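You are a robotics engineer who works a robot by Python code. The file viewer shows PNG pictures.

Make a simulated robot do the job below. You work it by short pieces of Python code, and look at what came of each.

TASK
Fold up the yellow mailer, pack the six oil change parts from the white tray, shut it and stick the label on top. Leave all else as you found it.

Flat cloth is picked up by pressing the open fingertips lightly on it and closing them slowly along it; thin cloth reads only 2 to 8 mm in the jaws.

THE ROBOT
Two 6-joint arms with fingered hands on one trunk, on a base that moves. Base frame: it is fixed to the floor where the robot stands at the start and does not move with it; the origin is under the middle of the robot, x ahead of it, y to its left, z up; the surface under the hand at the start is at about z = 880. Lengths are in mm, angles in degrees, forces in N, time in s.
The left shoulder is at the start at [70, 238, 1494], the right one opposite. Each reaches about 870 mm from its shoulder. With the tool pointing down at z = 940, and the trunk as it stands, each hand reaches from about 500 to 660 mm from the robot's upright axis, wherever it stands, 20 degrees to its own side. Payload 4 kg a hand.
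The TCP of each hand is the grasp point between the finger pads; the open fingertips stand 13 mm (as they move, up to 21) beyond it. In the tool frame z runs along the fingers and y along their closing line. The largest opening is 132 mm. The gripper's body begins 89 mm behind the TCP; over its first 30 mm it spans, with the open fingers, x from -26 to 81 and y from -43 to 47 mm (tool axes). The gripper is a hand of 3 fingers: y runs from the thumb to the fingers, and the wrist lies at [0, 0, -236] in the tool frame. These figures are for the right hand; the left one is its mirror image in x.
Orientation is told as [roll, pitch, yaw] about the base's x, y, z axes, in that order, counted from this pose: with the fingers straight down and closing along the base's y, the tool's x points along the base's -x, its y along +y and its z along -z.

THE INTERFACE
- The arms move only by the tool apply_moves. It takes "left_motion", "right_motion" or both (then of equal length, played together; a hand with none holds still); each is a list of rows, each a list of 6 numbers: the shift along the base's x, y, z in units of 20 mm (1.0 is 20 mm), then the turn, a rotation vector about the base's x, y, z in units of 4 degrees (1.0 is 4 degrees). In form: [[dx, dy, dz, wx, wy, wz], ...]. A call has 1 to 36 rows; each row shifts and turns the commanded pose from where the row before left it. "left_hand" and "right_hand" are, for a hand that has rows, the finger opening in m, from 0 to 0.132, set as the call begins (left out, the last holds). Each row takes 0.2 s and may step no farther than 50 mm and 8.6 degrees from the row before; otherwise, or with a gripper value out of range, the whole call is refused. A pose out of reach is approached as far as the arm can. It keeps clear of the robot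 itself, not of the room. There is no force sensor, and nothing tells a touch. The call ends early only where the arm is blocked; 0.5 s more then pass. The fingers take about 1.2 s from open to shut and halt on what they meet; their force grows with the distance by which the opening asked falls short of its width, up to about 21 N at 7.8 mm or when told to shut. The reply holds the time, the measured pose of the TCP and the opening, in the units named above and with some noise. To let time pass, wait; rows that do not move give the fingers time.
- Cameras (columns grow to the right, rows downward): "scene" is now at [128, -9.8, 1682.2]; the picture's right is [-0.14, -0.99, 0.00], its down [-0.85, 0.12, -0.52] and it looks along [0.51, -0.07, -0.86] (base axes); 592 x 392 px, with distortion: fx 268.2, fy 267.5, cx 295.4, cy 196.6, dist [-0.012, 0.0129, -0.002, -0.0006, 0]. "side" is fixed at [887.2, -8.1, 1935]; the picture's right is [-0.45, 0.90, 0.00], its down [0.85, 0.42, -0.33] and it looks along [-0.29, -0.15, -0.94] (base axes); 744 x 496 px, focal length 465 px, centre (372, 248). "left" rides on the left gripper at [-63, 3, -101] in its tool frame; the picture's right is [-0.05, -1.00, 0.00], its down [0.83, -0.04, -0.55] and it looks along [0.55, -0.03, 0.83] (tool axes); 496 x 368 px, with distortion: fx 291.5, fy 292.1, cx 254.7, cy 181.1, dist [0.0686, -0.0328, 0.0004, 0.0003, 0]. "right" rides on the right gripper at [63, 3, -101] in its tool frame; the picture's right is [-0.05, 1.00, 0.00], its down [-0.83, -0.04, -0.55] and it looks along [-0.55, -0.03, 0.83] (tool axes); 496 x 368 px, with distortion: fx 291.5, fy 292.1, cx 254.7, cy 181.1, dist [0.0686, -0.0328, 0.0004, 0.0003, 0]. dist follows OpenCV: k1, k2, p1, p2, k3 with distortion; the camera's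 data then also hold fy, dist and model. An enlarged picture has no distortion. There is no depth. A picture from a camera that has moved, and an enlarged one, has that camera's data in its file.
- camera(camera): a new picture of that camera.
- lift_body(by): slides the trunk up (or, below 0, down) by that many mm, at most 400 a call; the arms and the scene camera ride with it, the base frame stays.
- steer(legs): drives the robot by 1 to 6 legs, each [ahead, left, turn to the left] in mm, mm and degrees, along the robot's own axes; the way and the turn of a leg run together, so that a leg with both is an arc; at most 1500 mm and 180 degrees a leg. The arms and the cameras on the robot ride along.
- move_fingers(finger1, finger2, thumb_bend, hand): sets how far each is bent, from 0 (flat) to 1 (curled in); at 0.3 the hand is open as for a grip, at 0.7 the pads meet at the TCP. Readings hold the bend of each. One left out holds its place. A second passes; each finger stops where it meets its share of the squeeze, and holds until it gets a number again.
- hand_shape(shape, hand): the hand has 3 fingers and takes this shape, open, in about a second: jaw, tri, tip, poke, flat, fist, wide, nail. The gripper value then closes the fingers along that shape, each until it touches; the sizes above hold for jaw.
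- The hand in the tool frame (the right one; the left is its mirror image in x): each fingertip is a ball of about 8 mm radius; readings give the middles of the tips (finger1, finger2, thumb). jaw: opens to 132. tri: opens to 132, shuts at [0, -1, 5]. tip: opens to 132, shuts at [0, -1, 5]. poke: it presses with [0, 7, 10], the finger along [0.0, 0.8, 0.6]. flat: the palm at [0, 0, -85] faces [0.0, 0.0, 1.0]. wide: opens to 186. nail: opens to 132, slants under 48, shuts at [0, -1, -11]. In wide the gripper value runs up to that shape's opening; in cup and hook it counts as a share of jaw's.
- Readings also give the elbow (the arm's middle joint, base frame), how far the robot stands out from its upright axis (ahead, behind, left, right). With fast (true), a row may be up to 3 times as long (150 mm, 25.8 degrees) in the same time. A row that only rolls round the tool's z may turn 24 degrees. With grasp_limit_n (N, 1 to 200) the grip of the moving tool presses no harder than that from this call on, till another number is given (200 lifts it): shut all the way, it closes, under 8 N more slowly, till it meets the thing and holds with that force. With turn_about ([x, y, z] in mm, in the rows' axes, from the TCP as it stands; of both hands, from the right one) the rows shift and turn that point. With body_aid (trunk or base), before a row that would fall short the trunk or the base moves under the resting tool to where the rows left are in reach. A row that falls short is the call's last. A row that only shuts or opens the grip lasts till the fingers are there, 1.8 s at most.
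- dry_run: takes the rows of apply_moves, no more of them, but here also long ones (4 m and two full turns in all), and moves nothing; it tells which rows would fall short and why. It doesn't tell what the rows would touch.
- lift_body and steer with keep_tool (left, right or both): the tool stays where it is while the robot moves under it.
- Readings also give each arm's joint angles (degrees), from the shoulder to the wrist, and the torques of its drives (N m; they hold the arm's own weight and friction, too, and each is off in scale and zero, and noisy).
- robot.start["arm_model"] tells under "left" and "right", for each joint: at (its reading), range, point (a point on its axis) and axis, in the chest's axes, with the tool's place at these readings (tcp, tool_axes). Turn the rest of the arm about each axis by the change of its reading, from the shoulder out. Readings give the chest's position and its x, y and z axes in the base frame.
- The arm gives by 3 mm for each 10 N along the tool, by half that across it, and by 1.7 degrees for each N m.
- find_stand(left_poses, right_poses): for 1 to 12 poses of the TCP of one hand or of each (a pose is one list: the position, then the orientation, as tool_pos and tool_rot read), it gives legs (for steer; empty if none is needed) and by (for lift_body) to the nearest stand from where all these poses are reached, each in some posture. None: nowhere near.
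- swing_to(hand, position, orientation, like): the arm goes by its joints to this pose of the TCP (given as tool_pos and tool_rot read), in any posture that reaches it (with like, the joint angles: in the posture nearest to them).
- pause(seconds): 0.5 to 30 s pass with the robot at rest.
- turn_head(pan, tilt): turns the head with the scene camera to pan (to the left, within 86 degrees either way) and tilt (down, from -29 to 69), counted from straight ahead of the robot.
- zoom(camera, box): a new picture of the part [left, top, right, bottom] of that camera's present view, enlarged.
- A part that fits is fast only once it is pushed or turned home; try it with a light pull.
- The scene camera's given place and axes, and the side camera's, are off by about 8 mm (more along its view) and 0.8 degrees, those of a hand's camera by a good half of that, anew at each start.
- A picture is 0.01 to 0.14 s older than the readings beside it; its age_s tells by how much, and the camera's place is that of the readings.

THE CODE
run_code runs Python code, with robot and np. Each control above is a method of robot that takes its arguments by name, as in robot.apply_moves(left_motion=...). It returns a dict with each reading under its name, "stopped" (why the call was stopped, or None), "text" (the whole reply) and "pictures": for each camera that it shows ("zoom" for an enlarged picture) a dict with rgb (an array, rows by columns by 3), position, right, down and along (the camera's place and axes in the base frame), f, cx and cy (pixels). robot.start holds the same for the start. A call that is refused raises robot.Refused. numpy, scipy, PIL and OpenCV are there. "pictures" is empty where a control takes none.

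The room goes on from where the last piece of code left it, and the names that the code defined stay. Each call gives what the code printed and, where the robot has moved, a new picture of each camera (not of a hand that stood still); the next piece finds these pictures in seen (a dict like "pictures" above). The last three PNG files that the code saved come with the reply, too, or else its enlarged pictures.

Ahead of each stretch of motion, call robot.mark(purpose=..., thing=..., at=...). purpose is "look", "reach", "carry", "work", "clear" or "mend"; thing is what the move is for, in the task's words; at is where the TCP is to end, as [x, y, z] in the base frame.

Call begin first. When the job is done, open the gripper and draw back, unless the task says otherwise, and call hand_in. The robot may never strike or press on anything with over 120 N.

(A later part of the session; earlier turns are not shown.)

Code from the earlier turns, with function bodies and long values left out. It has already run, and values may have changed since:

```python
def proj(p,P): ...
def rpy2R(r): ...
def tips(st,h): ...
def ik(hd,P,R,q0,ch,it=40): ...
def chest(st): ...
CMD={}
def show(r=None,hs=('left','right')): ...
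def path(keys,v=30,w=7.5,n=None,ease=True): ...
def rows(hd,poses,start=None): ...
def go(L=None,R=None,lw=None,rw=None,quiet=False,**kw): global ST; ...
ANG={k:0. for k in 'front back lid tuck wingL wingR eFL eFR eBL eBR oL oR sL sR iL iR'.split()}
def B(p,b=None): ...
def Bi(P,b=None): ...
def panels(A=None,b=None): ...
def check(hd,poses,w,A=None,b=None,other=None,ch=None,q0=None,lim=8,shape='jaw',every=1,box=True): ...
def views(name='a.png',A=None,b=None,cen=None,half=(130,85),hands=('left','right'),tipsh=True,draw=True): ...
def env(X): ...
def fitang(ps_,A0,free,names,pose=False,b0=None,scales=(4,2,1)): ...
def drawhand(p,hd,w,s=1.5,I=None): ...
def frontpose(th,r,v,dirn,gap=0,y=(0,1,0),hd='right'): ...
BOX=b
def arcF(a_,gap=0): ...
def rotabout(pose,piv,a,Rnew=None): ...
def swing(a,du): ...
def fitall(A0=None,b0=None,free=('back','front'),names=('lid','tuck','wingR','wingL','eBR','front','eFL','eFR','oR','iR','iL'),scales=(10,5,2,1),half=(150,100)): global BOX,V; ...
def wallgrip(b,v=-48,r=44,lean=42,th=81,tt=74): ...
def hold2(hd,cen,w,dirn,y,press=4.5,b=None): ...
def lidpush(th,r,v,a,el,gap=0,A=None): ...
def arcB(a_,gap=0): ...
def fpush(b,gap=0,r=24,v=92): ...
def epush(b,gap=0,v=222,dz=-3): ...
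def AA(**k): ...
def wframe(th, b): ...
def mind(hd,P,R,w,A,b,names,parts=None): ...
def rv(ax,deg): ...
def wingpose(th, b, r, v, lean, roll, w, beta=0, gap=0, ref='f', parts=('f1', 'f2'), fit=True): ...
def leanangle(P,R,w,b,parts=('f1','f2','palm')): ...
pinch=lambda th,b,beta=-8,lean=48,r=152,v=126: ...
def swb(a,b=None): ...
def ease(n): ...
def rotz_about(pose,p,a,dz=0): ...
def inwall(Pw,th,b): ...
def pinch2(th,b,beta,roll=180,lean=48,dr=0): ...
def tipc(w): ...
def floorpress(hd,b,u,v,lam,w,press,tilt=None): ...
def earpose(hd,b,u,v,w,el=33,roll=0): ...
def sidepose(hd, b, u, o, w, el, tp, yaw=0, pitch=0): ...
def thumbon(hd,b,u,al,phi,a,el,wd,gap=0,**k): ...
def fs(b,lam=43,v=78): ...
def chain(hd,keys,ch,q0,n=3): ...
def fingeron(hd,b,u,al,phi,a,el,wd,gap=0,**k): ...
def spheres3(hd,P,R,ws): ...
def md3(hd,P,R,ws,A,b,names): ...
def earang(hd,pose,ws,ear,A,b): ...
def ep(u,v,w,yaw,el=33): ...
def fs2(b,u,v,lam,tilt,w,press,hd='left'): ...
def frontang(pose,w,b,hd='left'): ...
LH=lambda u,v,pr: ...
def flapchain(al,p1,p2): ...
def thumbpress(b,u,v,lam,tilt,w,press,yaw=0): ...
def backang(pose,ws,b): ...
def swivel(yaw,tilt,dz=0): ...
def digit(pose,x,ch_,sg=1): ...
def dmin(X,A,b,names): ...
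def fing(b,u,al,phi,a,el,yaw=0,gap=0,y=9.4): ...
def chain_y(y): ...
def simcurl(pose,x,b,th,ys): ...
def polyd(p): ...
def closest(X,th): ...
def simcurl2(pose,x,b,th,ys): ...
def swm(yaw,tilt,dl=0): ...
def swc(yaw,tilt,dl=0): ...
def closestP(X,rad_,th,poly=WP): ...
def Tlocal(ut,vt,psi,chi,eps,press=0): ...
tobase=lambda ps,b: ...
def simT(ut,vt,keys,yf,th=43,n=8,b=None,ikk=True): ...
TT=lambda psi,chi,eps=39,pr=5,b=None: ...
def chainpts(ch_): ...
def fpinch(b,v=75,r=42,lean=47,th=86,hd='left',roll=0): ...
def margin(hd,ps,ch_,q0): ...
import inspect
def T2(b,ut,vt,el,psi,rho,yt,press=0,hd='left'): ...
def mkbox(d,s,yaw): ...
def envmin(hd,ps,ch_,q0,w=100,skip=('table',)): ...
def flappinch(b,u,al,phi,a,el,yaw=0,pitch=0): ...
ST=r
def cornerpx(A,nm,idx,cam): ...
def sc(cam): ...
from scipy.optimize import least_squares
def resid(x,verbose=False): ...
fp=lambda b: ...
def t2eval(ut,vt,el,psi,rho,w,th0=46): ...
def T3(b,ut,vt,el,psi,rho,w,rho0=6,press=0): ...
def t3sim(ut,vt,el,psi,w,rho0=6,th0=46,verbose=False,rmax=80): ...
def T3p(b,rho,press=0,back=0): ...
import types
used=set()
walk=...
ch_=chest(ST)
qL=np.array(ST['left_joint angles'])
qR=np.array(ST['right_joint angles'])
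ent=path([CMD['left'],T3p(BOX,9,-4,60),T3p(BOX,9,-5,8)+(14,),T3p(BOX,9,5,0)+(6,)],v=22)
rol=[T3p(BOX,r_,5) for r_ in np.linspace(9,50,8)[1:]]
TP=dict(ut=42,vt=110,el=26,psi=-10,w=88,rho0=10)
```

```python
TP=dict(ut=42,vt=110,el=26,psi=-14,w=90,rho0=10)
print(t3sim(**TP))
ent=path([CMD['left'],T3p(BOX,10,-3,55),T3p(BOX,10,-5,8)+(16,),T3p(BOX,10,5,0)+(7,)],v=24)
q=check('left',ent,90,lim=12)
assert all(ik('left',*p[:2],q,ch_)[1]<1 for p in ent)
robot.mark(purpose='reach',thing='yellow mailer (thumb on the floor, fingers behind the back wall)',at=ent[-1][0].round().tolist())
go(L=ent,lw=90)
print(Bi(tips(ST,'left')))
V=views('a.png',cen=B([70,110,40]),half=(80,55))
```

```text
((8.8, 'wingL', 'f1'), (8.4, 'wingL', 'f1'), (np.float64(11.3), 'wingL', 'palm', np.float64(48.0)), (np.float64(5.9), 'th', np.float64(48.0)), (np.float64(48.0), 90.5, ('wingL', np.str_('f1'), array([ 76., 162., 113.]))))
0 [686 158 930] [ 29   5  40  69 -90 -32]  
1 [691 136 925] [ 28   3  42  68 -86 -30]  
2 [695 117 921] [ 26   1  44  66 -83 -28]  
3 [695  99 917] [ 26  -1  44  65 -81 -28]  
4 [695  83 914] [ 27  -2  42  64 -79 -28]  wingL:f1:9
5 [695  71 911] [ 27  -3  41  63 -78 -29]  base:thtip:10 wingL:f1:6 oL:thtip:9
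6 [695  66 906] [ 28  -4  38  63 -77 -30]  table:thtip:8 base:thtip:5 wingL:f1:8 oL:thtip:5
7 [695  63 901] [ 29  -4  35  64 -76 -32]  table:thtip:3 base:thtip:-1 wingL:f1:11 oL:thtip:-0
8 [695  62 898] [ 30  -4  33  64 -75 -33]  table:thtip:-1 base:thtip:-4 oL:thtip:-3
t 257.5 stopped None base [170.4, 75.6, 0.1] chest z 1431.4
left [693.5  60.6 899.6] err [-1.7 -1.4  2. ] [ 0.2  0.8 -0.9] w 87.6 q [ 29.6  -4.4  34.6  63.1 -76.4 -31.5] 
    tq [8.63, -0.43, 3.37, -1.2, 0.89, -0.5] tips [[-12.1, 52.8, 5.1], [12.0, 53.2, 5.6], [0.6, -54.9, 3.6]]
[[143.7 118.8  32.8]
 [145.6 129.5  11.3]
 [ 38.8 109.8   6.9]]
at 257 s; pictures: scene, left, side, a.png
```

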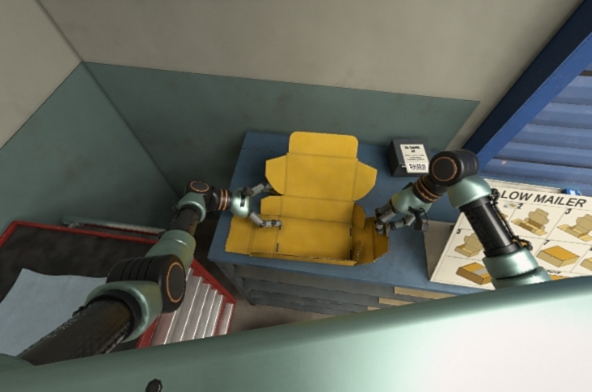

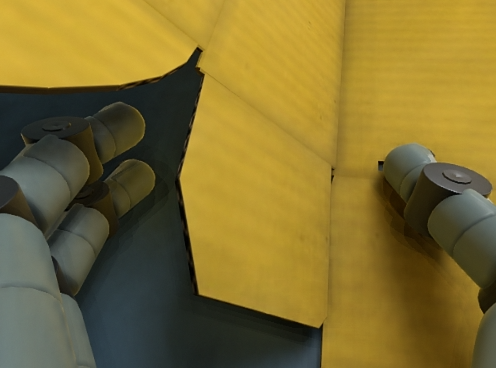

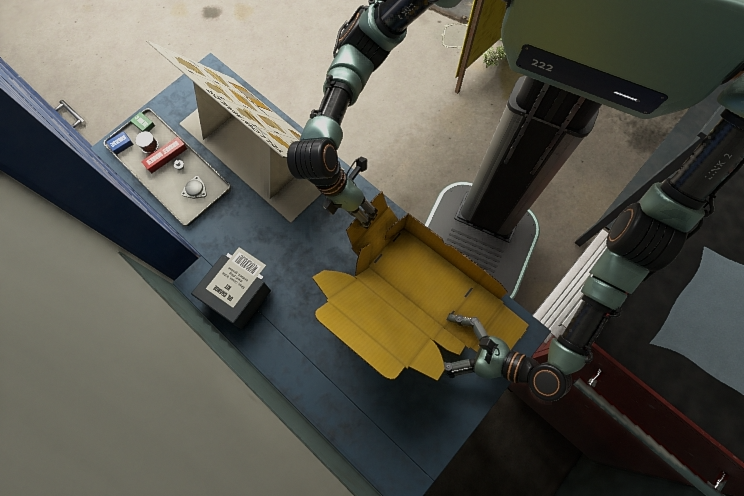

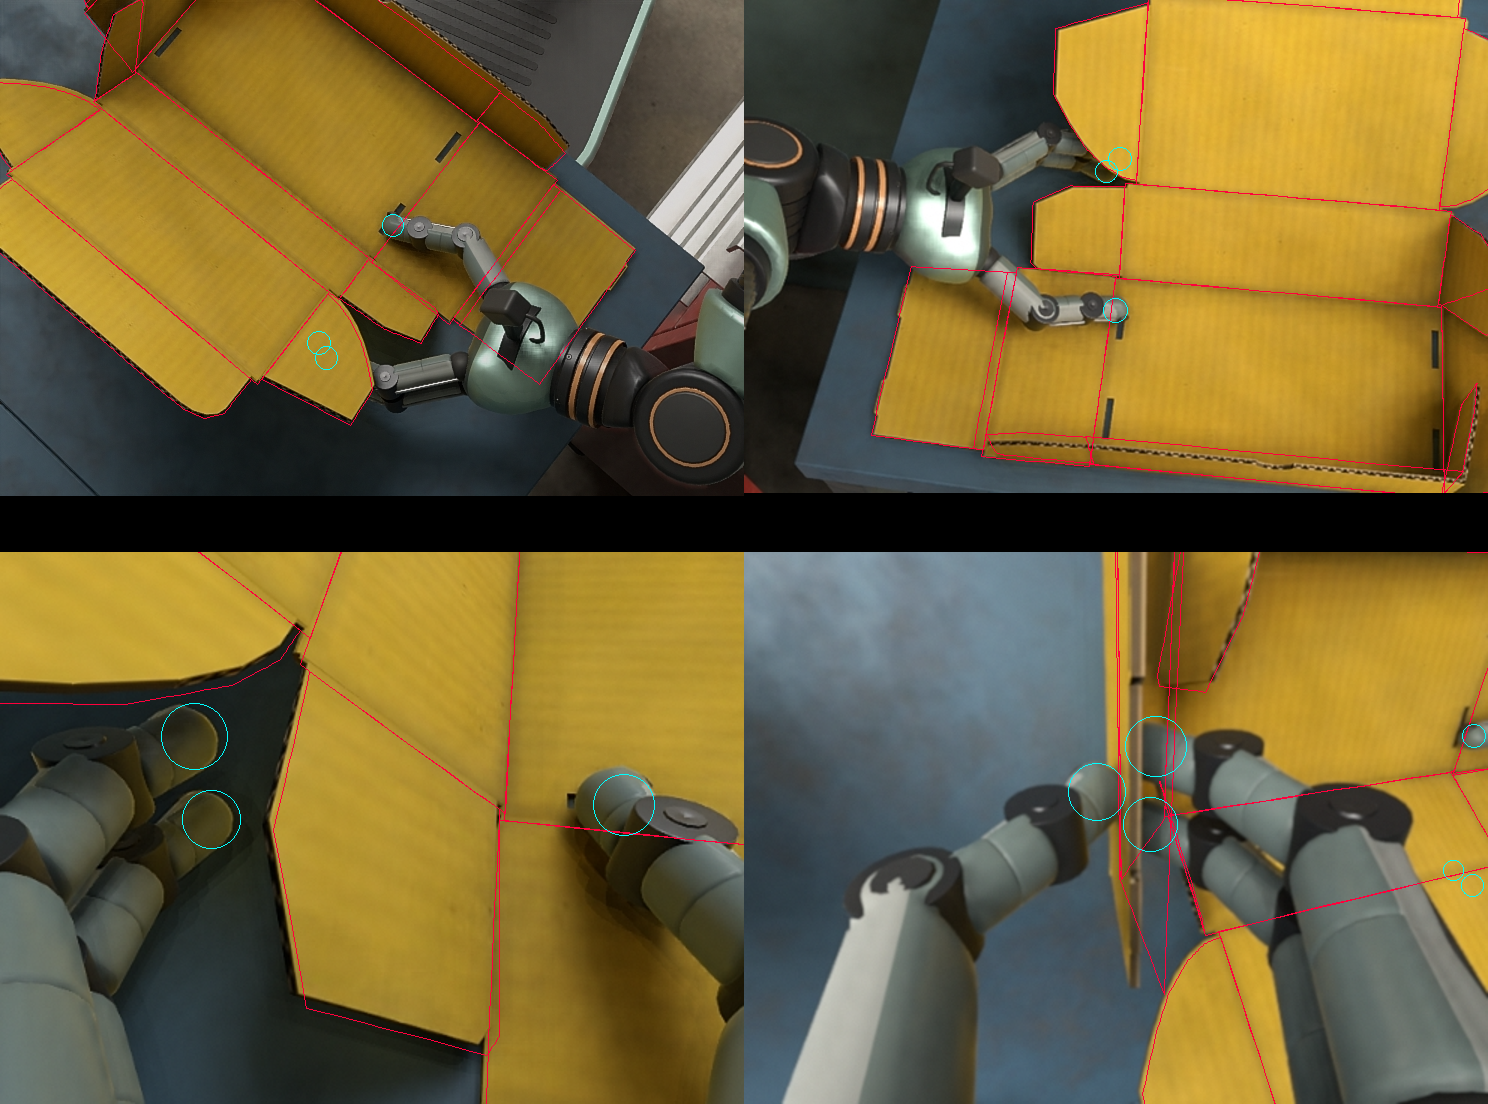

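```python
rol=[T3p(BOX,r_,6) for r_ in 10+36*np.array(ease(7))]
robot.mark(purpose='work',thing='yellow mailer (raise the back wall)',at=rol[-1][0].round().tolist())
BOX6=dict(BOX)
go(L=rol)
fitall(AA(back=86),BOX,free=('back',),names=('lid','tuck','wingR','wingL','iL','oL'),scales=(10,5,2,1))
V=views('a.png',cen=B([30,0,60]),half=(130,85))
```

```text
t 259.3 stopped None base [170.4, 75.6, 0.1] chest z 1431.2
left [674.   48.6 927. ] err [-0.9 -1.7  4.1] [ 0.   1.6 -0.2] w 89.1 q [ 20.2  -6.2  54.4  59.3 -80.6 -56.8] 
    tq [8.32, 0.09, 4.16, -1.38, 1.2, -0.6] tips [[-12.1, 52.8, 5.1], [12.0, 53.2, 5.6], [-0.7, -51.2, 5.0]]
{'back': 76.1} [568.3 -32.  -15.9] inliers 0.39
tips L [[114.0, 91.0, 83.0], [129.0, 102.0, 67.0], [41.0, 107.0, 10.0]] R [[10.0, -168.0, 105.0], [34.0, -166.0, 102.0], [23.0, -182.0, 99.0]]
at 259 s; pictures: scene, left, side, a.png
```

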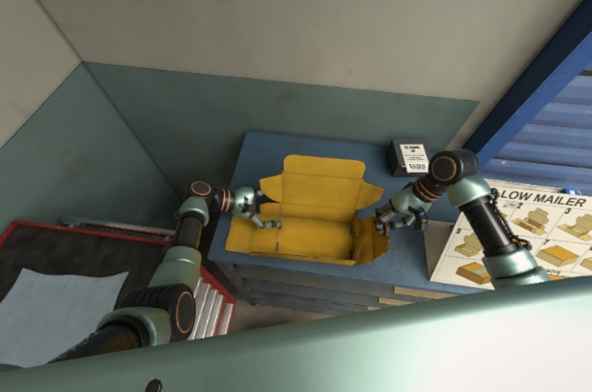

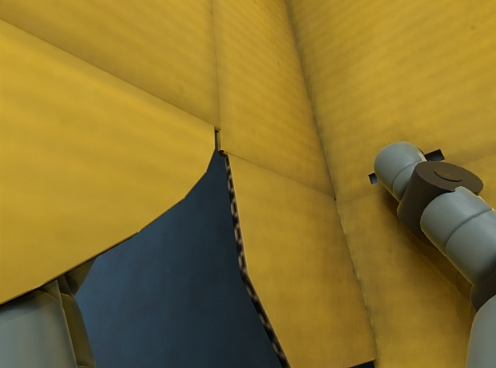

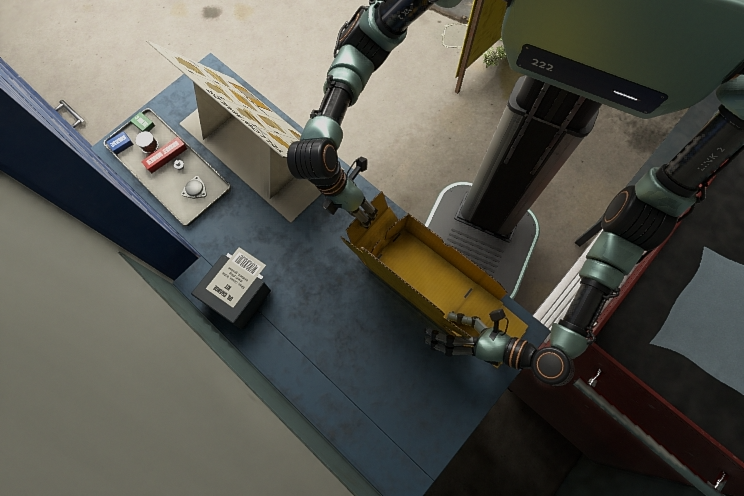

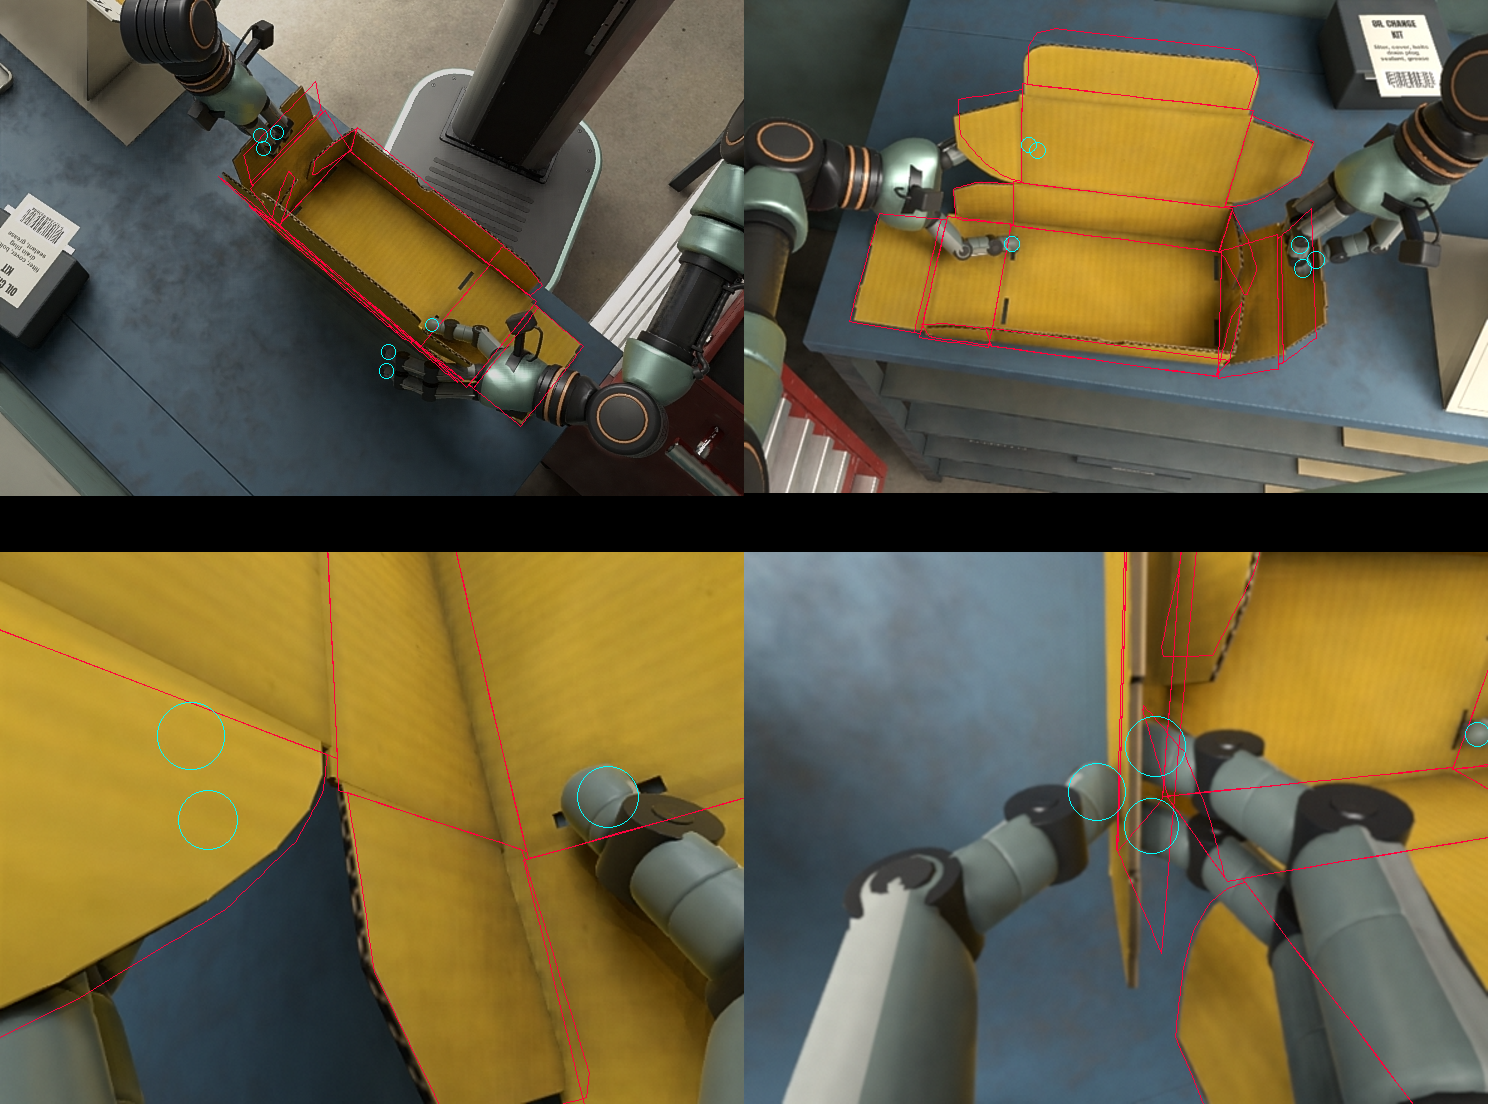

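```python
BOX.update(BOX6)
fitall(AA(back=78,lid=3,wingL=5,front=80),BOX6,free=('back','lid','wingL','front'),names=('lid','tuck','wingR','wingL','iL','oL','eBL','front'),scales=(6,4,2,1))
V=views('a.png',cen=B([30,0,60]),half=(130,85))
```

```text
{'back': 74.9, 'lid': 1.7, 'wingL': 16.5, 'front': 79.1} [568.2 -32.  -15.9] inliers 0.37
tips L [[114.0, 91.0, 83.0], [129.0, 102.0, 67.0], [41.0, 107.0, 10.0]] R [[10.0, -168.0, 105.0], [34.0, -166.0, 102.0], [24.0, -182.0, 99.0]]
at 259 s; pictures: a.png
```

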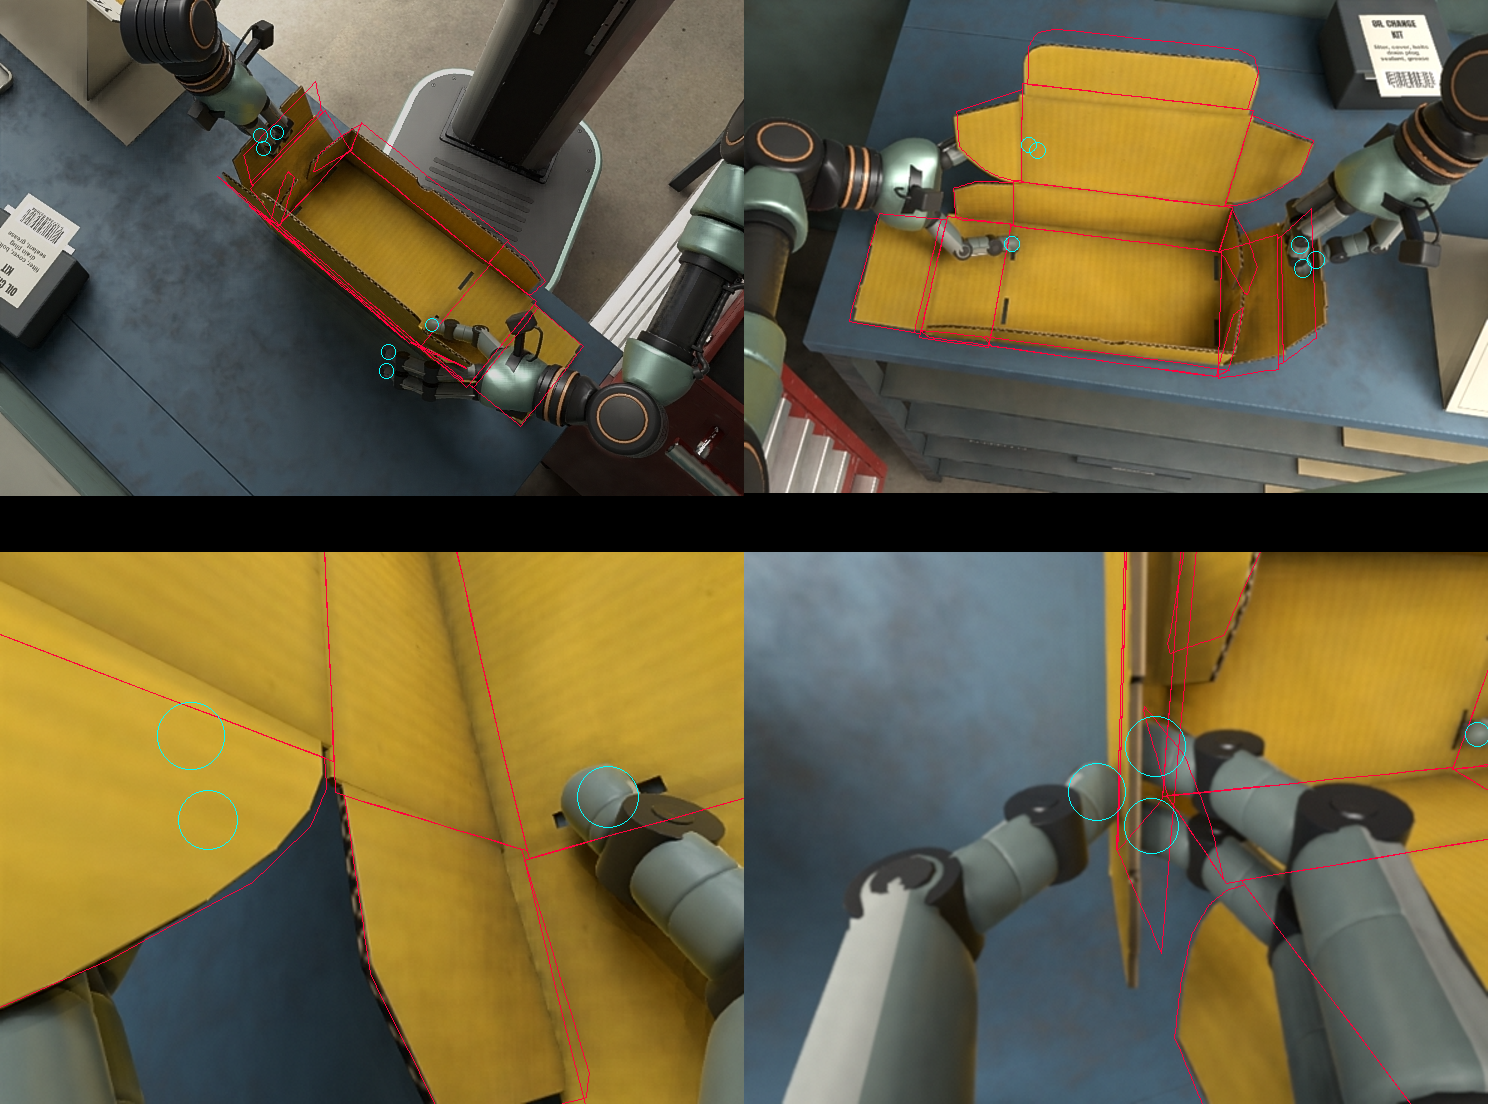

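```python
print(BOX6)
BOX=dict(c=np.array([575.8,-35.3,882.8]),yaw=-13.63)
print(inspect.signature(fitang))
V=views('a.png',cen=B([30,0,60]),half=(130,85))
for bk in (78,83,88):
    o=fitang([V['side'],V['scene']],AA(back=bk,lid=2,wingL=12,front=82),['back','lid','wingL'],['lid','tuck','wingR','wingL','eBL'],pose=False,b0=BOX,scales=(8,4,2,1))
ANG.update(o[0])
V=views('a.png',cen=B([30,0,60]),half=(130,85))
```

```text
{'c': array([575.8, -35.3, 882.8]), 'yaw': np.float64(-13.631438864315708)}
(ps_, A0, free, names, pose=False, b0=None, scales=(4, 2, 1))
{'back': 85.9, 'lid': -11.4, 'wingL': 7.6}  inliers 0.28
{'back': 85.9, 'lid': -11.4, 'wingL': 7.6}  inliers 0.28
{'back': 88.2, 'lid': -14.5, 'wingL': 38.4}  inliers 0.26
at 259 s; pictures: a.png
```

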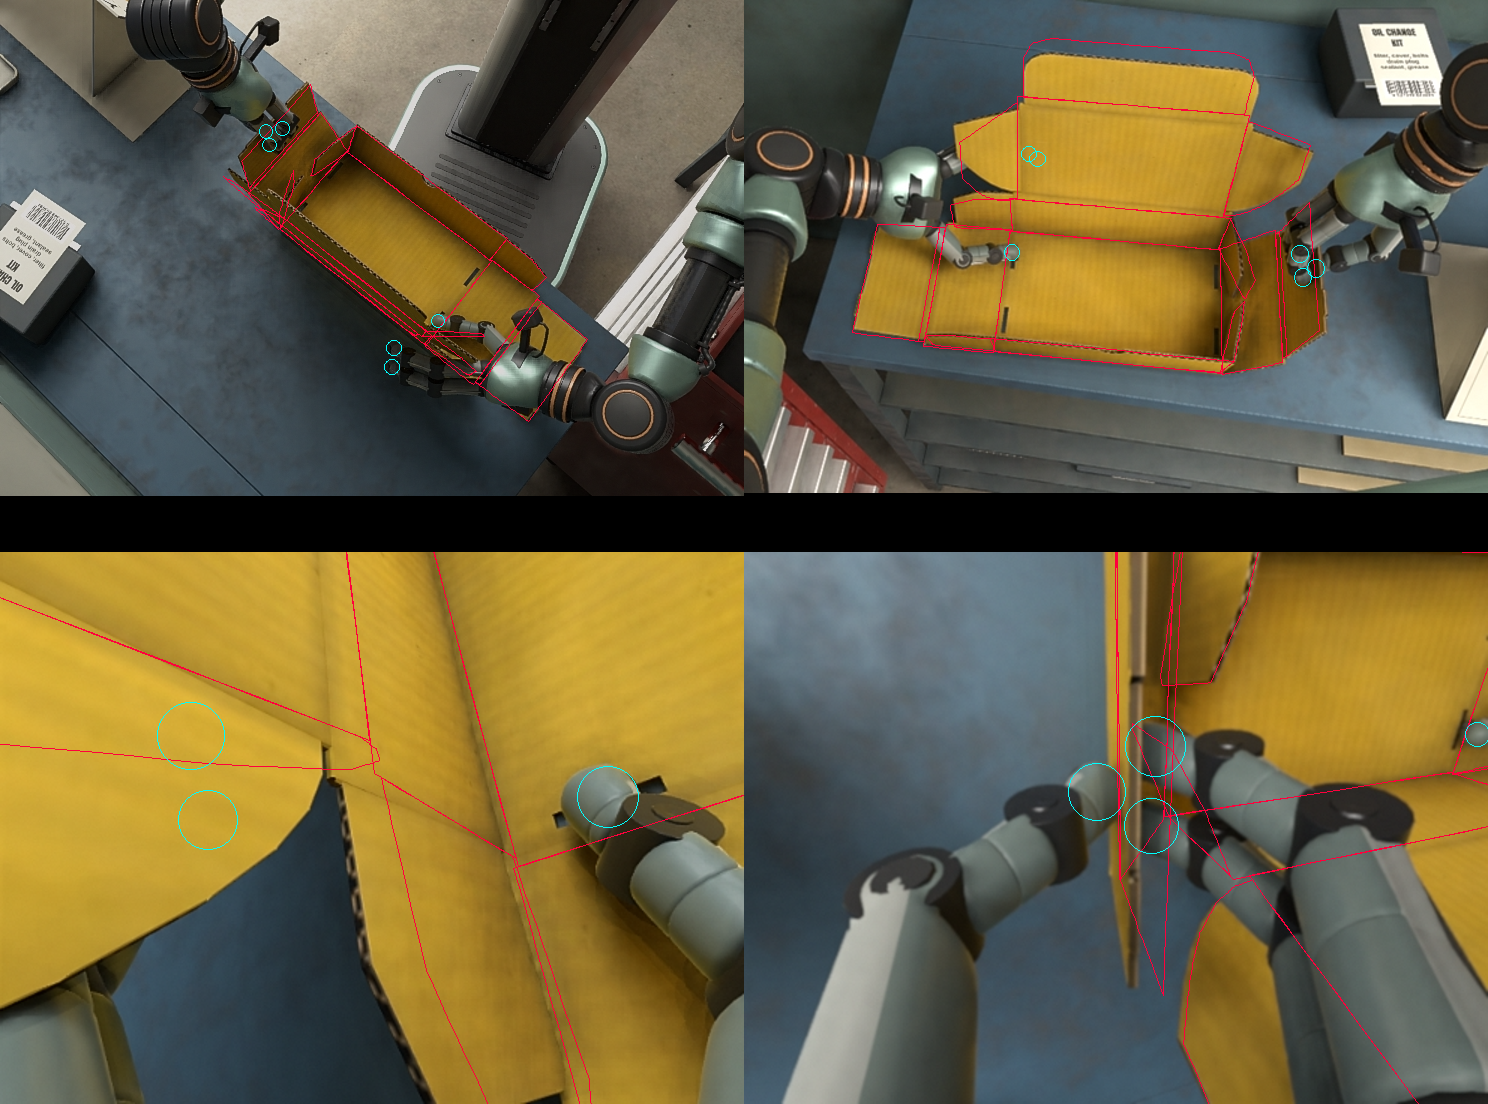

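```python
def ptfit(obs,A0,free,b=None,pose=False,Vv=None,upd=True):
    """obs: (cam,panel,vertex or local xy,montage px)"""
    global BOX
    b=b or BOX;Vv=Vv or V;cams=list(Vv)
    def un(x):
        A=dict(ANG,**A0); 
        for k,v in zip(free,x):
            if k.startswith('phi'): A['s'+k[3]]=A['i'+k[3]]=v/2
            else: A[k]=v
        bb=dict(c=b['c']+[x[-3],x[-2],0],yaw=b['yaw']+x[-1]) if pose else b
        return A,bb
    def f(x):
        A,bb=un(x);pn=panels(A,bb);out=[]
        for cam,nm,vi,px in obs:
            (o,R),poly=pn[nm];i=cams.index(cam);px=np.array(px,float)-[744*(i%2),552*(i//2)]
            cand=[poly[vi]] if isinstance(vi,int) else ([vi] if vi is not None else poly)
            d=np.array([(proj(Vv[cam],o+R@np.array([*c,0.]))+.5)*744/Vv[cam]['rgb'].shape[1]-px for c in cand]);out+=list(d[np.argmin(np.linalg.norm(d,axis=1))])
        return out
    AA0=dict(ANG,**A0)
    x0=[AA0['s'+k[3]]+AA0['i'+k[3]] if k.startswith('phi') else AA0[k] for k in free]+([0,0,0] if pose else [])
    s_=least_squares(f,x0,loss='soft_l1',f_scale=3);A,bb=un(s_.x)
    print(dict(zip(free,s_.x.round(1))),bb if pose else '','res',np.round(s_.fun).astype(int).reshape(-1,2).tolist())
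    if upd: ANG.update(A);BOX=bb
ptfit([('scene','wingR',None,(1311,151)),('scene','wingR',None,(1299,183)),('scene','wingL',None,(954,124)),('side','wingR',None,(228,172)),('left','back',None,(332,780)),('scene','eBL',None,(954,199))],dict(back=80,lid=0,wingL=8,tuck=0),['back','lid','wingL'])
V=views('a.png',cen=B([30,0,60]),half=(130,85))
```

```text
{'back': np.float64(79.0), 'lid': np.float64(5.6), 'wingL': np.float64(3.1)}  res [[1, 0], [-1, -3], [-3, 0], [0, -1], [4, 17], [-2, 0]]
at 259 s; pictures: a.png
```

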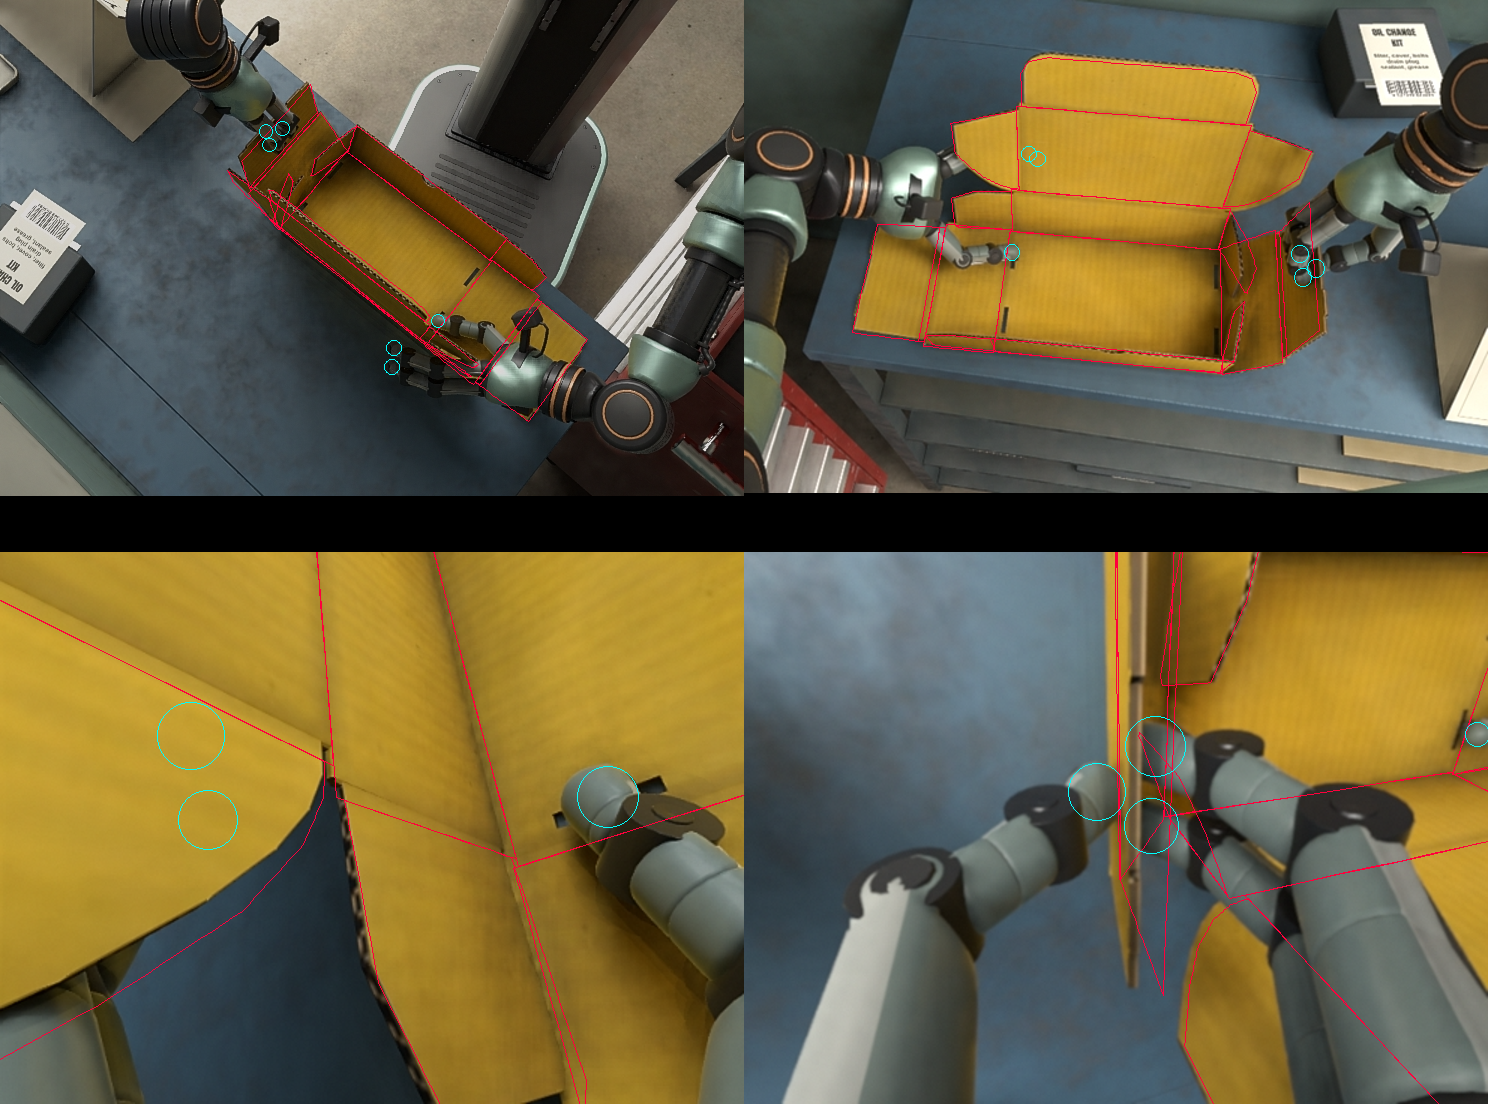

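```python
WR=56
def fr(al,phi,a,el,gap=0,u=5,w=None,b=None,hd='right',pitch=0):
    y,zz=tipc(WR if w is None else w);H0,H1,H2,d,n=flapchain(al,phi,0); p=H2+d*a+n*(9.5+gap)
    return sidepose(hd,b or BOX,u,p[0],p[1],el,(0,y,zz),pitch=pitch)
def ftip(o,w_,el,u=5,w=None,b=None,hd='right',pitch=0):
    y,zz=tipc(WR if w is None else w);return sidepose(hd,b or BOX,u,o,w_,el,(0,y,zz),pitch=pitch)
ANG.update(oR=48,sR=14,iR=14,front=84,eBR=74)
ch_=chest(ST);qL=np.array(ST['left_joint angles']);qR=np.array(ST['right_joint angles'])
k1=[CMD['right'],ftip(148,140,73,u=8,pitch=4),ftip(178,146,76),ftip(192,128,76),fr(50,31,58,76,gap=4)]
o1=path(k1,v=22,w=6)
check('right',o1,WR,lim=10)
st=[(50,31,58,76),(60,37,55,75),(70,43,52,74),(80,50,49,74),(88,58,47,74),(90,75,44,75),(90,90,42,77),(90,105,40,78),(90,120,38,80),(90,135,36,82)]
check('right',[fr(*s_) for s_ in st],WR,A=[AA(oR=s_[0],sR=s_[1]/2,iR=s_[1]/2,back=88,lid=6,eBR=88,eFR=88) for s_ in st],lim=12)
for s_ in st[4:]:
    P_,R_=fr(*s_);y,zz=tipc(WR);print(s_,Bi(P_+R_@[0,y,zz]),Bi(P_+R_@[0,-y,zz]))
```

```text
0 [ 544 -206  999] [  -5   35  113   57 -102  -61]  
1 [ 540 -215 1016] [ -8  41 118  59 -98 -54]  
2 [ 533 -234 1023] [-12  49 121  62 -91 -51]  
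3 [ 528 -252 1020] [-16  56 122  64 -84 -51]  
4 [ 527 -257 1001] [-17  54 119  62 -83 -54]  iR:f1tip:2
5 [ 529 -250  992] [-16  49 118  58 -86 -55]  iR:f1:-7
0 [ 530 -246  993] [-15  48 119  57 -87 -55]  iR:f1:-4
1 [ 536 -220  999] [-12  41 120  53 -93 -55]  iR:f1:-1
2 [ 542 -194 1000] [ -9  33 121  48 -98 -56]  iR:f2tip:-0
3 [ 549 -169  995] [  -7   24  120   40 -103  -59]  iR:f1tip:-0
4 [ 553 -149  986] [  -6   17  119   33 -105  -63]  iR:f1tip:-0
5 [ 556 -140  972] [  -6   12  117   27 -105  -66]  iR:f2tip:-0
6 [ 556 -137  962] [  -6    9  116   22 -105  -68]  iR:f1tip:-0
7 [ 556 -138  951] [  -6    7  114   20 -104  -70]  wingR:lamp:10 iR:f1tip:0
8 [ 555 -141  942] [  -6    6  113   16 -104  -71]  wingR:lamp:9 iR:f2tip:0
9 [ 554 -146  935] [  -6    5  112   13 -104  -72]  wingR:lamp:9 iR:f2tip:0
(88, 58, 47, 74) [  5.  -79.4 108.7] [   5.  -149.6   88.6]
(90, 75, 44, 75) [  5.  -69.6  94.6] [   5.  -140.1   75.7]
(90, 90, 42, 77) [  5. -67.  83.] [   5.  -138.2   66.5]
(90, 105, 40, 78) [  5.  -67.4  71.7] [   5.  -138.8   56.5]
(90, 120, 38, 80) [  5.  -70.4  61.4] [   5.  -142.3   48.7]
(90, 135, 36, 82) [  5.  -75.5  52.7] [   5.  -147.8   42.5]
at 259 s; pictures: none, as the robot has not moved
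```

```python
UR=-3
k1=[CMD['right'],ftip(148,141,72,u=6,pitch=4),ftip(178,147,74,u=2),ftip(197,130,73,u=UR),fr(50,31,58,72,gap=8,u=UR),fr(60,37,55,72,u=UR),fr(70,43,52,73,u=UR),fr(84,54,48,74,u=UR)]
o1=path(k1,v=21,w=6)
check('right',o1,WR,box=False)
n_=len(o1)
o2=[CMD['left']]*(n_-3)+[T3p(BOX,r_,6.5) for r_ in(49,52.5,55)]
robot.mark(purpose='work',thing='yellow mailer (fold the right side wall up)',at=o1[-1][0].round().tolist())
go(L=o2,R=o1,rw=WR,grasp_limit_n=200)
ANG.update(oR=84,sR=27,iR=27,back=87,eBR=85,eFR=85)
print(Bi(tips(ST,'left')),Bi(tips(ST,'right')))
V=views('a.png',cen=B([20,-30,60]),half=(120,80))
```

```text
0 [ 544 -205  999] [  -5   35  113   57 -102  -61]  
1 [ 539 -213 1015] [ -8  41 118  60 -97 -55]  
2 [ 533 -228 1022] [-12  49 121  63 -90 -52]  
3 [ 526 -246 1024] [-18  60 122  68 -79 -50]  
4 [ 518 -261 1010] [-23  65 120  71 -71 -52]  sign:th:18
5 [ 519 -255  991] [-21  58 118  67 -75 -55]  
6 [ 523 -241  991] [-19  53 119  63 -79 -55]  
7 [ 528 -221  997] [-16  46 120  59 -85 -54]  
8 [ 532 -202  999] [-13  39 122  53 -92 -55]  
9 [ 537 -184  999] [-11  31 122  47 -98 -56]  
10 [ 541 -166  994] [  -9   24  122   40 -102  -59]  
11 [ 543 -157  991] [  -8   20  121   36 -104  -61]  
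t 262.2 stopped None base [170.4, 75.6, 0.1] chest z 1431.6
left [667.8  45.1 933.2] err [ 0.6 -3.1  6. ] [-0.1  1.4 -0. ] w 90.4 q [ 18.3  -6.7  58.   58.8 -81.3 -64.4] 
    tq [6.83, 2.74, 3.02, -2.5, 1.22, -0.65] tips [[-12.1, 52.8, 5.1], [12.0, 53.2, 5.6], [0.4, -52.6, 4.1]]
right [ 542.3 -156.6  994.7] err [-1.   0.1  3.9] [ 0.1 -0.1  0.4] w 55.4 q [  -8.7   20.8  122.5   37.2 -104.   -60.1] 
    tq [5.34, 3.51, 6.38, 0.21, 0.03, 0.05] tips [[12.7, 35.6, 5.3], [-11.9, 35.4, 5.9], [0.1, -37.5, 3.7]]
[[ 97.6  79.3  92.8]
 [115.4  89.3  80. ]
 [ 36.9 107.1  10.4]] [[ -16.9  -90.2  116.7]
 [   7.7  -90.   116.1]
 [  -3.8 -160.8   97.9]]
at 262 s; pictures: scene, right, left, side, a.png
```

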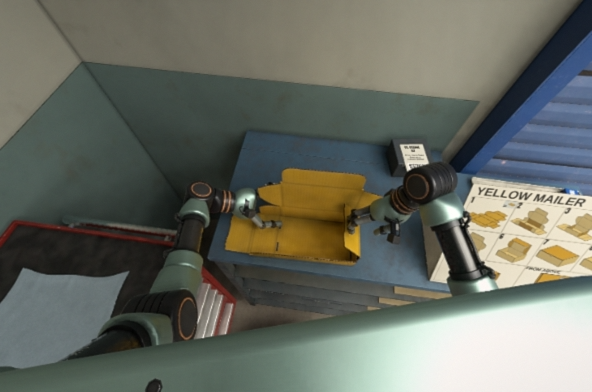

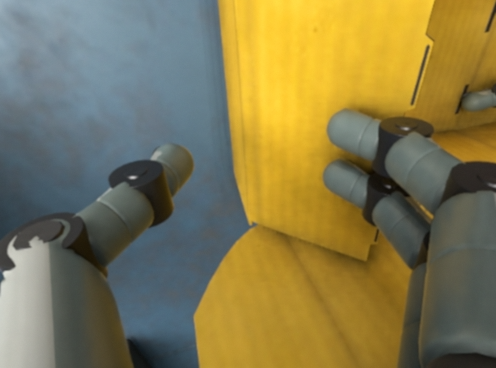

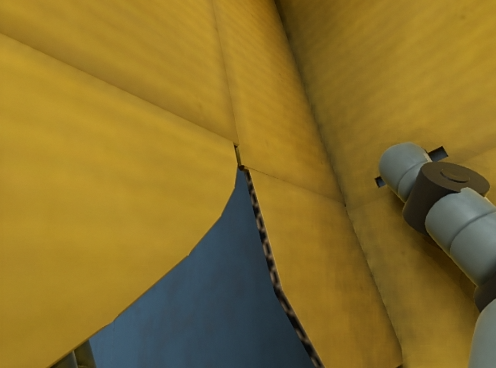

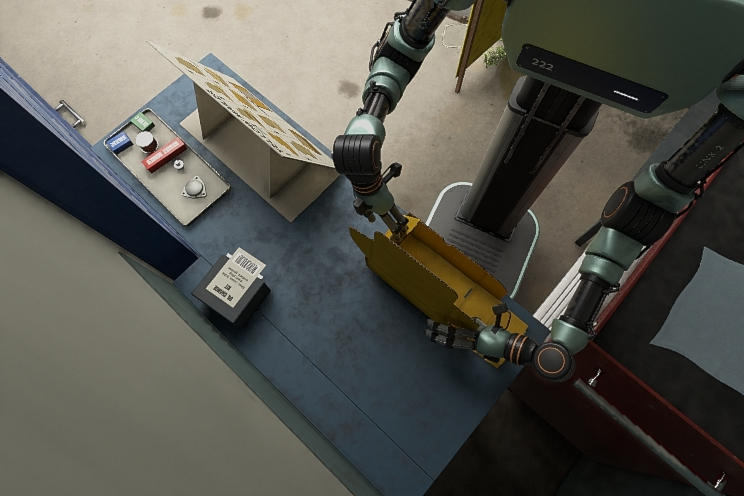

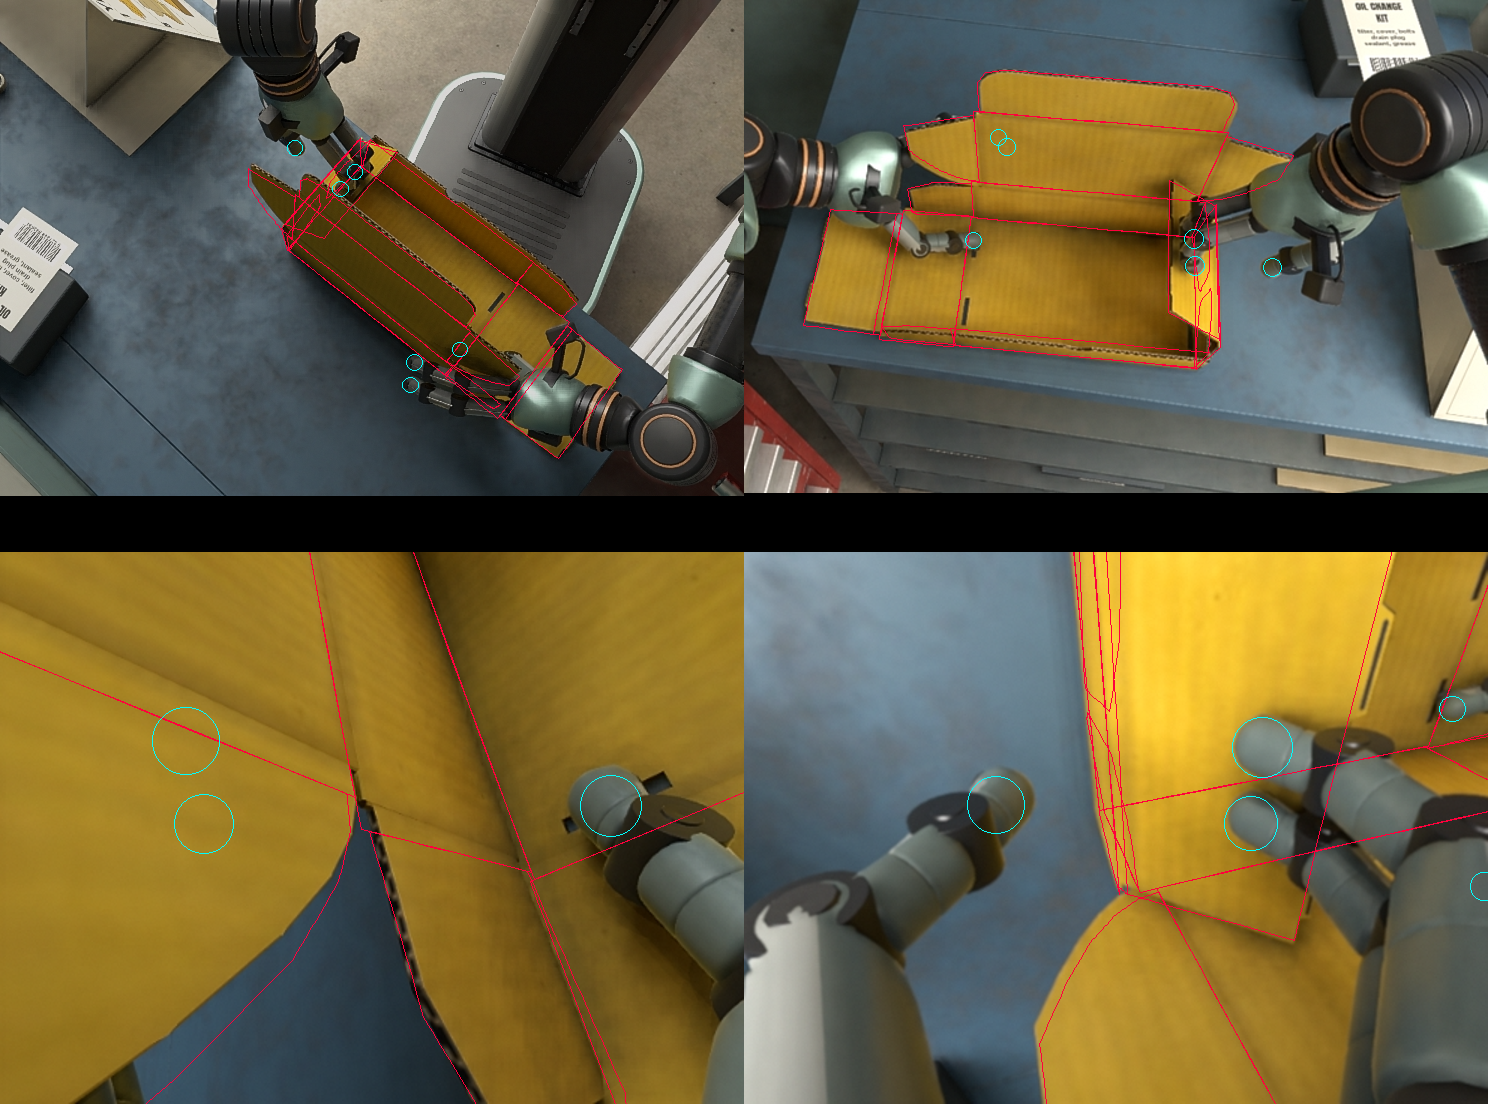

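```python
st=[(88,62,47,75),(90,76,45,76),(90,92,43,77),(90,110,41,79)]
o1=path([CMD['right']]+[fr(*s_,u=UR,gap=-1.5) for s_ in st],v=11,w=4)
robot.mark(purpose='work',thing='yellow mailer (roll the right inner wall over the ears)',at=o1[-1][0].round().tolist())
go(R=o1)
ANG.update(oR=90,sR=55,iR=55,eBR=90,eFR=90)
print(Bi(tips(ST,'left')),Bi(tips(ST,'right')))
V=views('a.png',cen=B([10,-60,50]),half=(90,60))
```

```text
t 263.9 stopped None base [170.5, 75.6, 0.1] chest z 1431.2
right [ 548.7 -133.8  951.1] err [0.3 1.7 4.6] [ 0.1 -0.2  0.4] w 56.7 q [  -8.3    6.2  116.8   17.5 -104.7  -70.5] 
    tq [4.94, 0.47, 5.37, 0.0, -0.12, -0.13] tips [[12.7, 35.6, 5.3], [-11.6, 36.5, 4.7], [0.1, -37.5, 3.7]]
[[ 95.8  82.1  87.6]
 [113.2  92.7  74.8]
 [ 41.6 108.5  11.1]] [[ -16.1  -66.3   69.9]
 [   8.2  -65.3   70.8]
 [  -2.9 -138.2   57.4]]
at 264 s; pictures: scene, right, left, side, a.png
```

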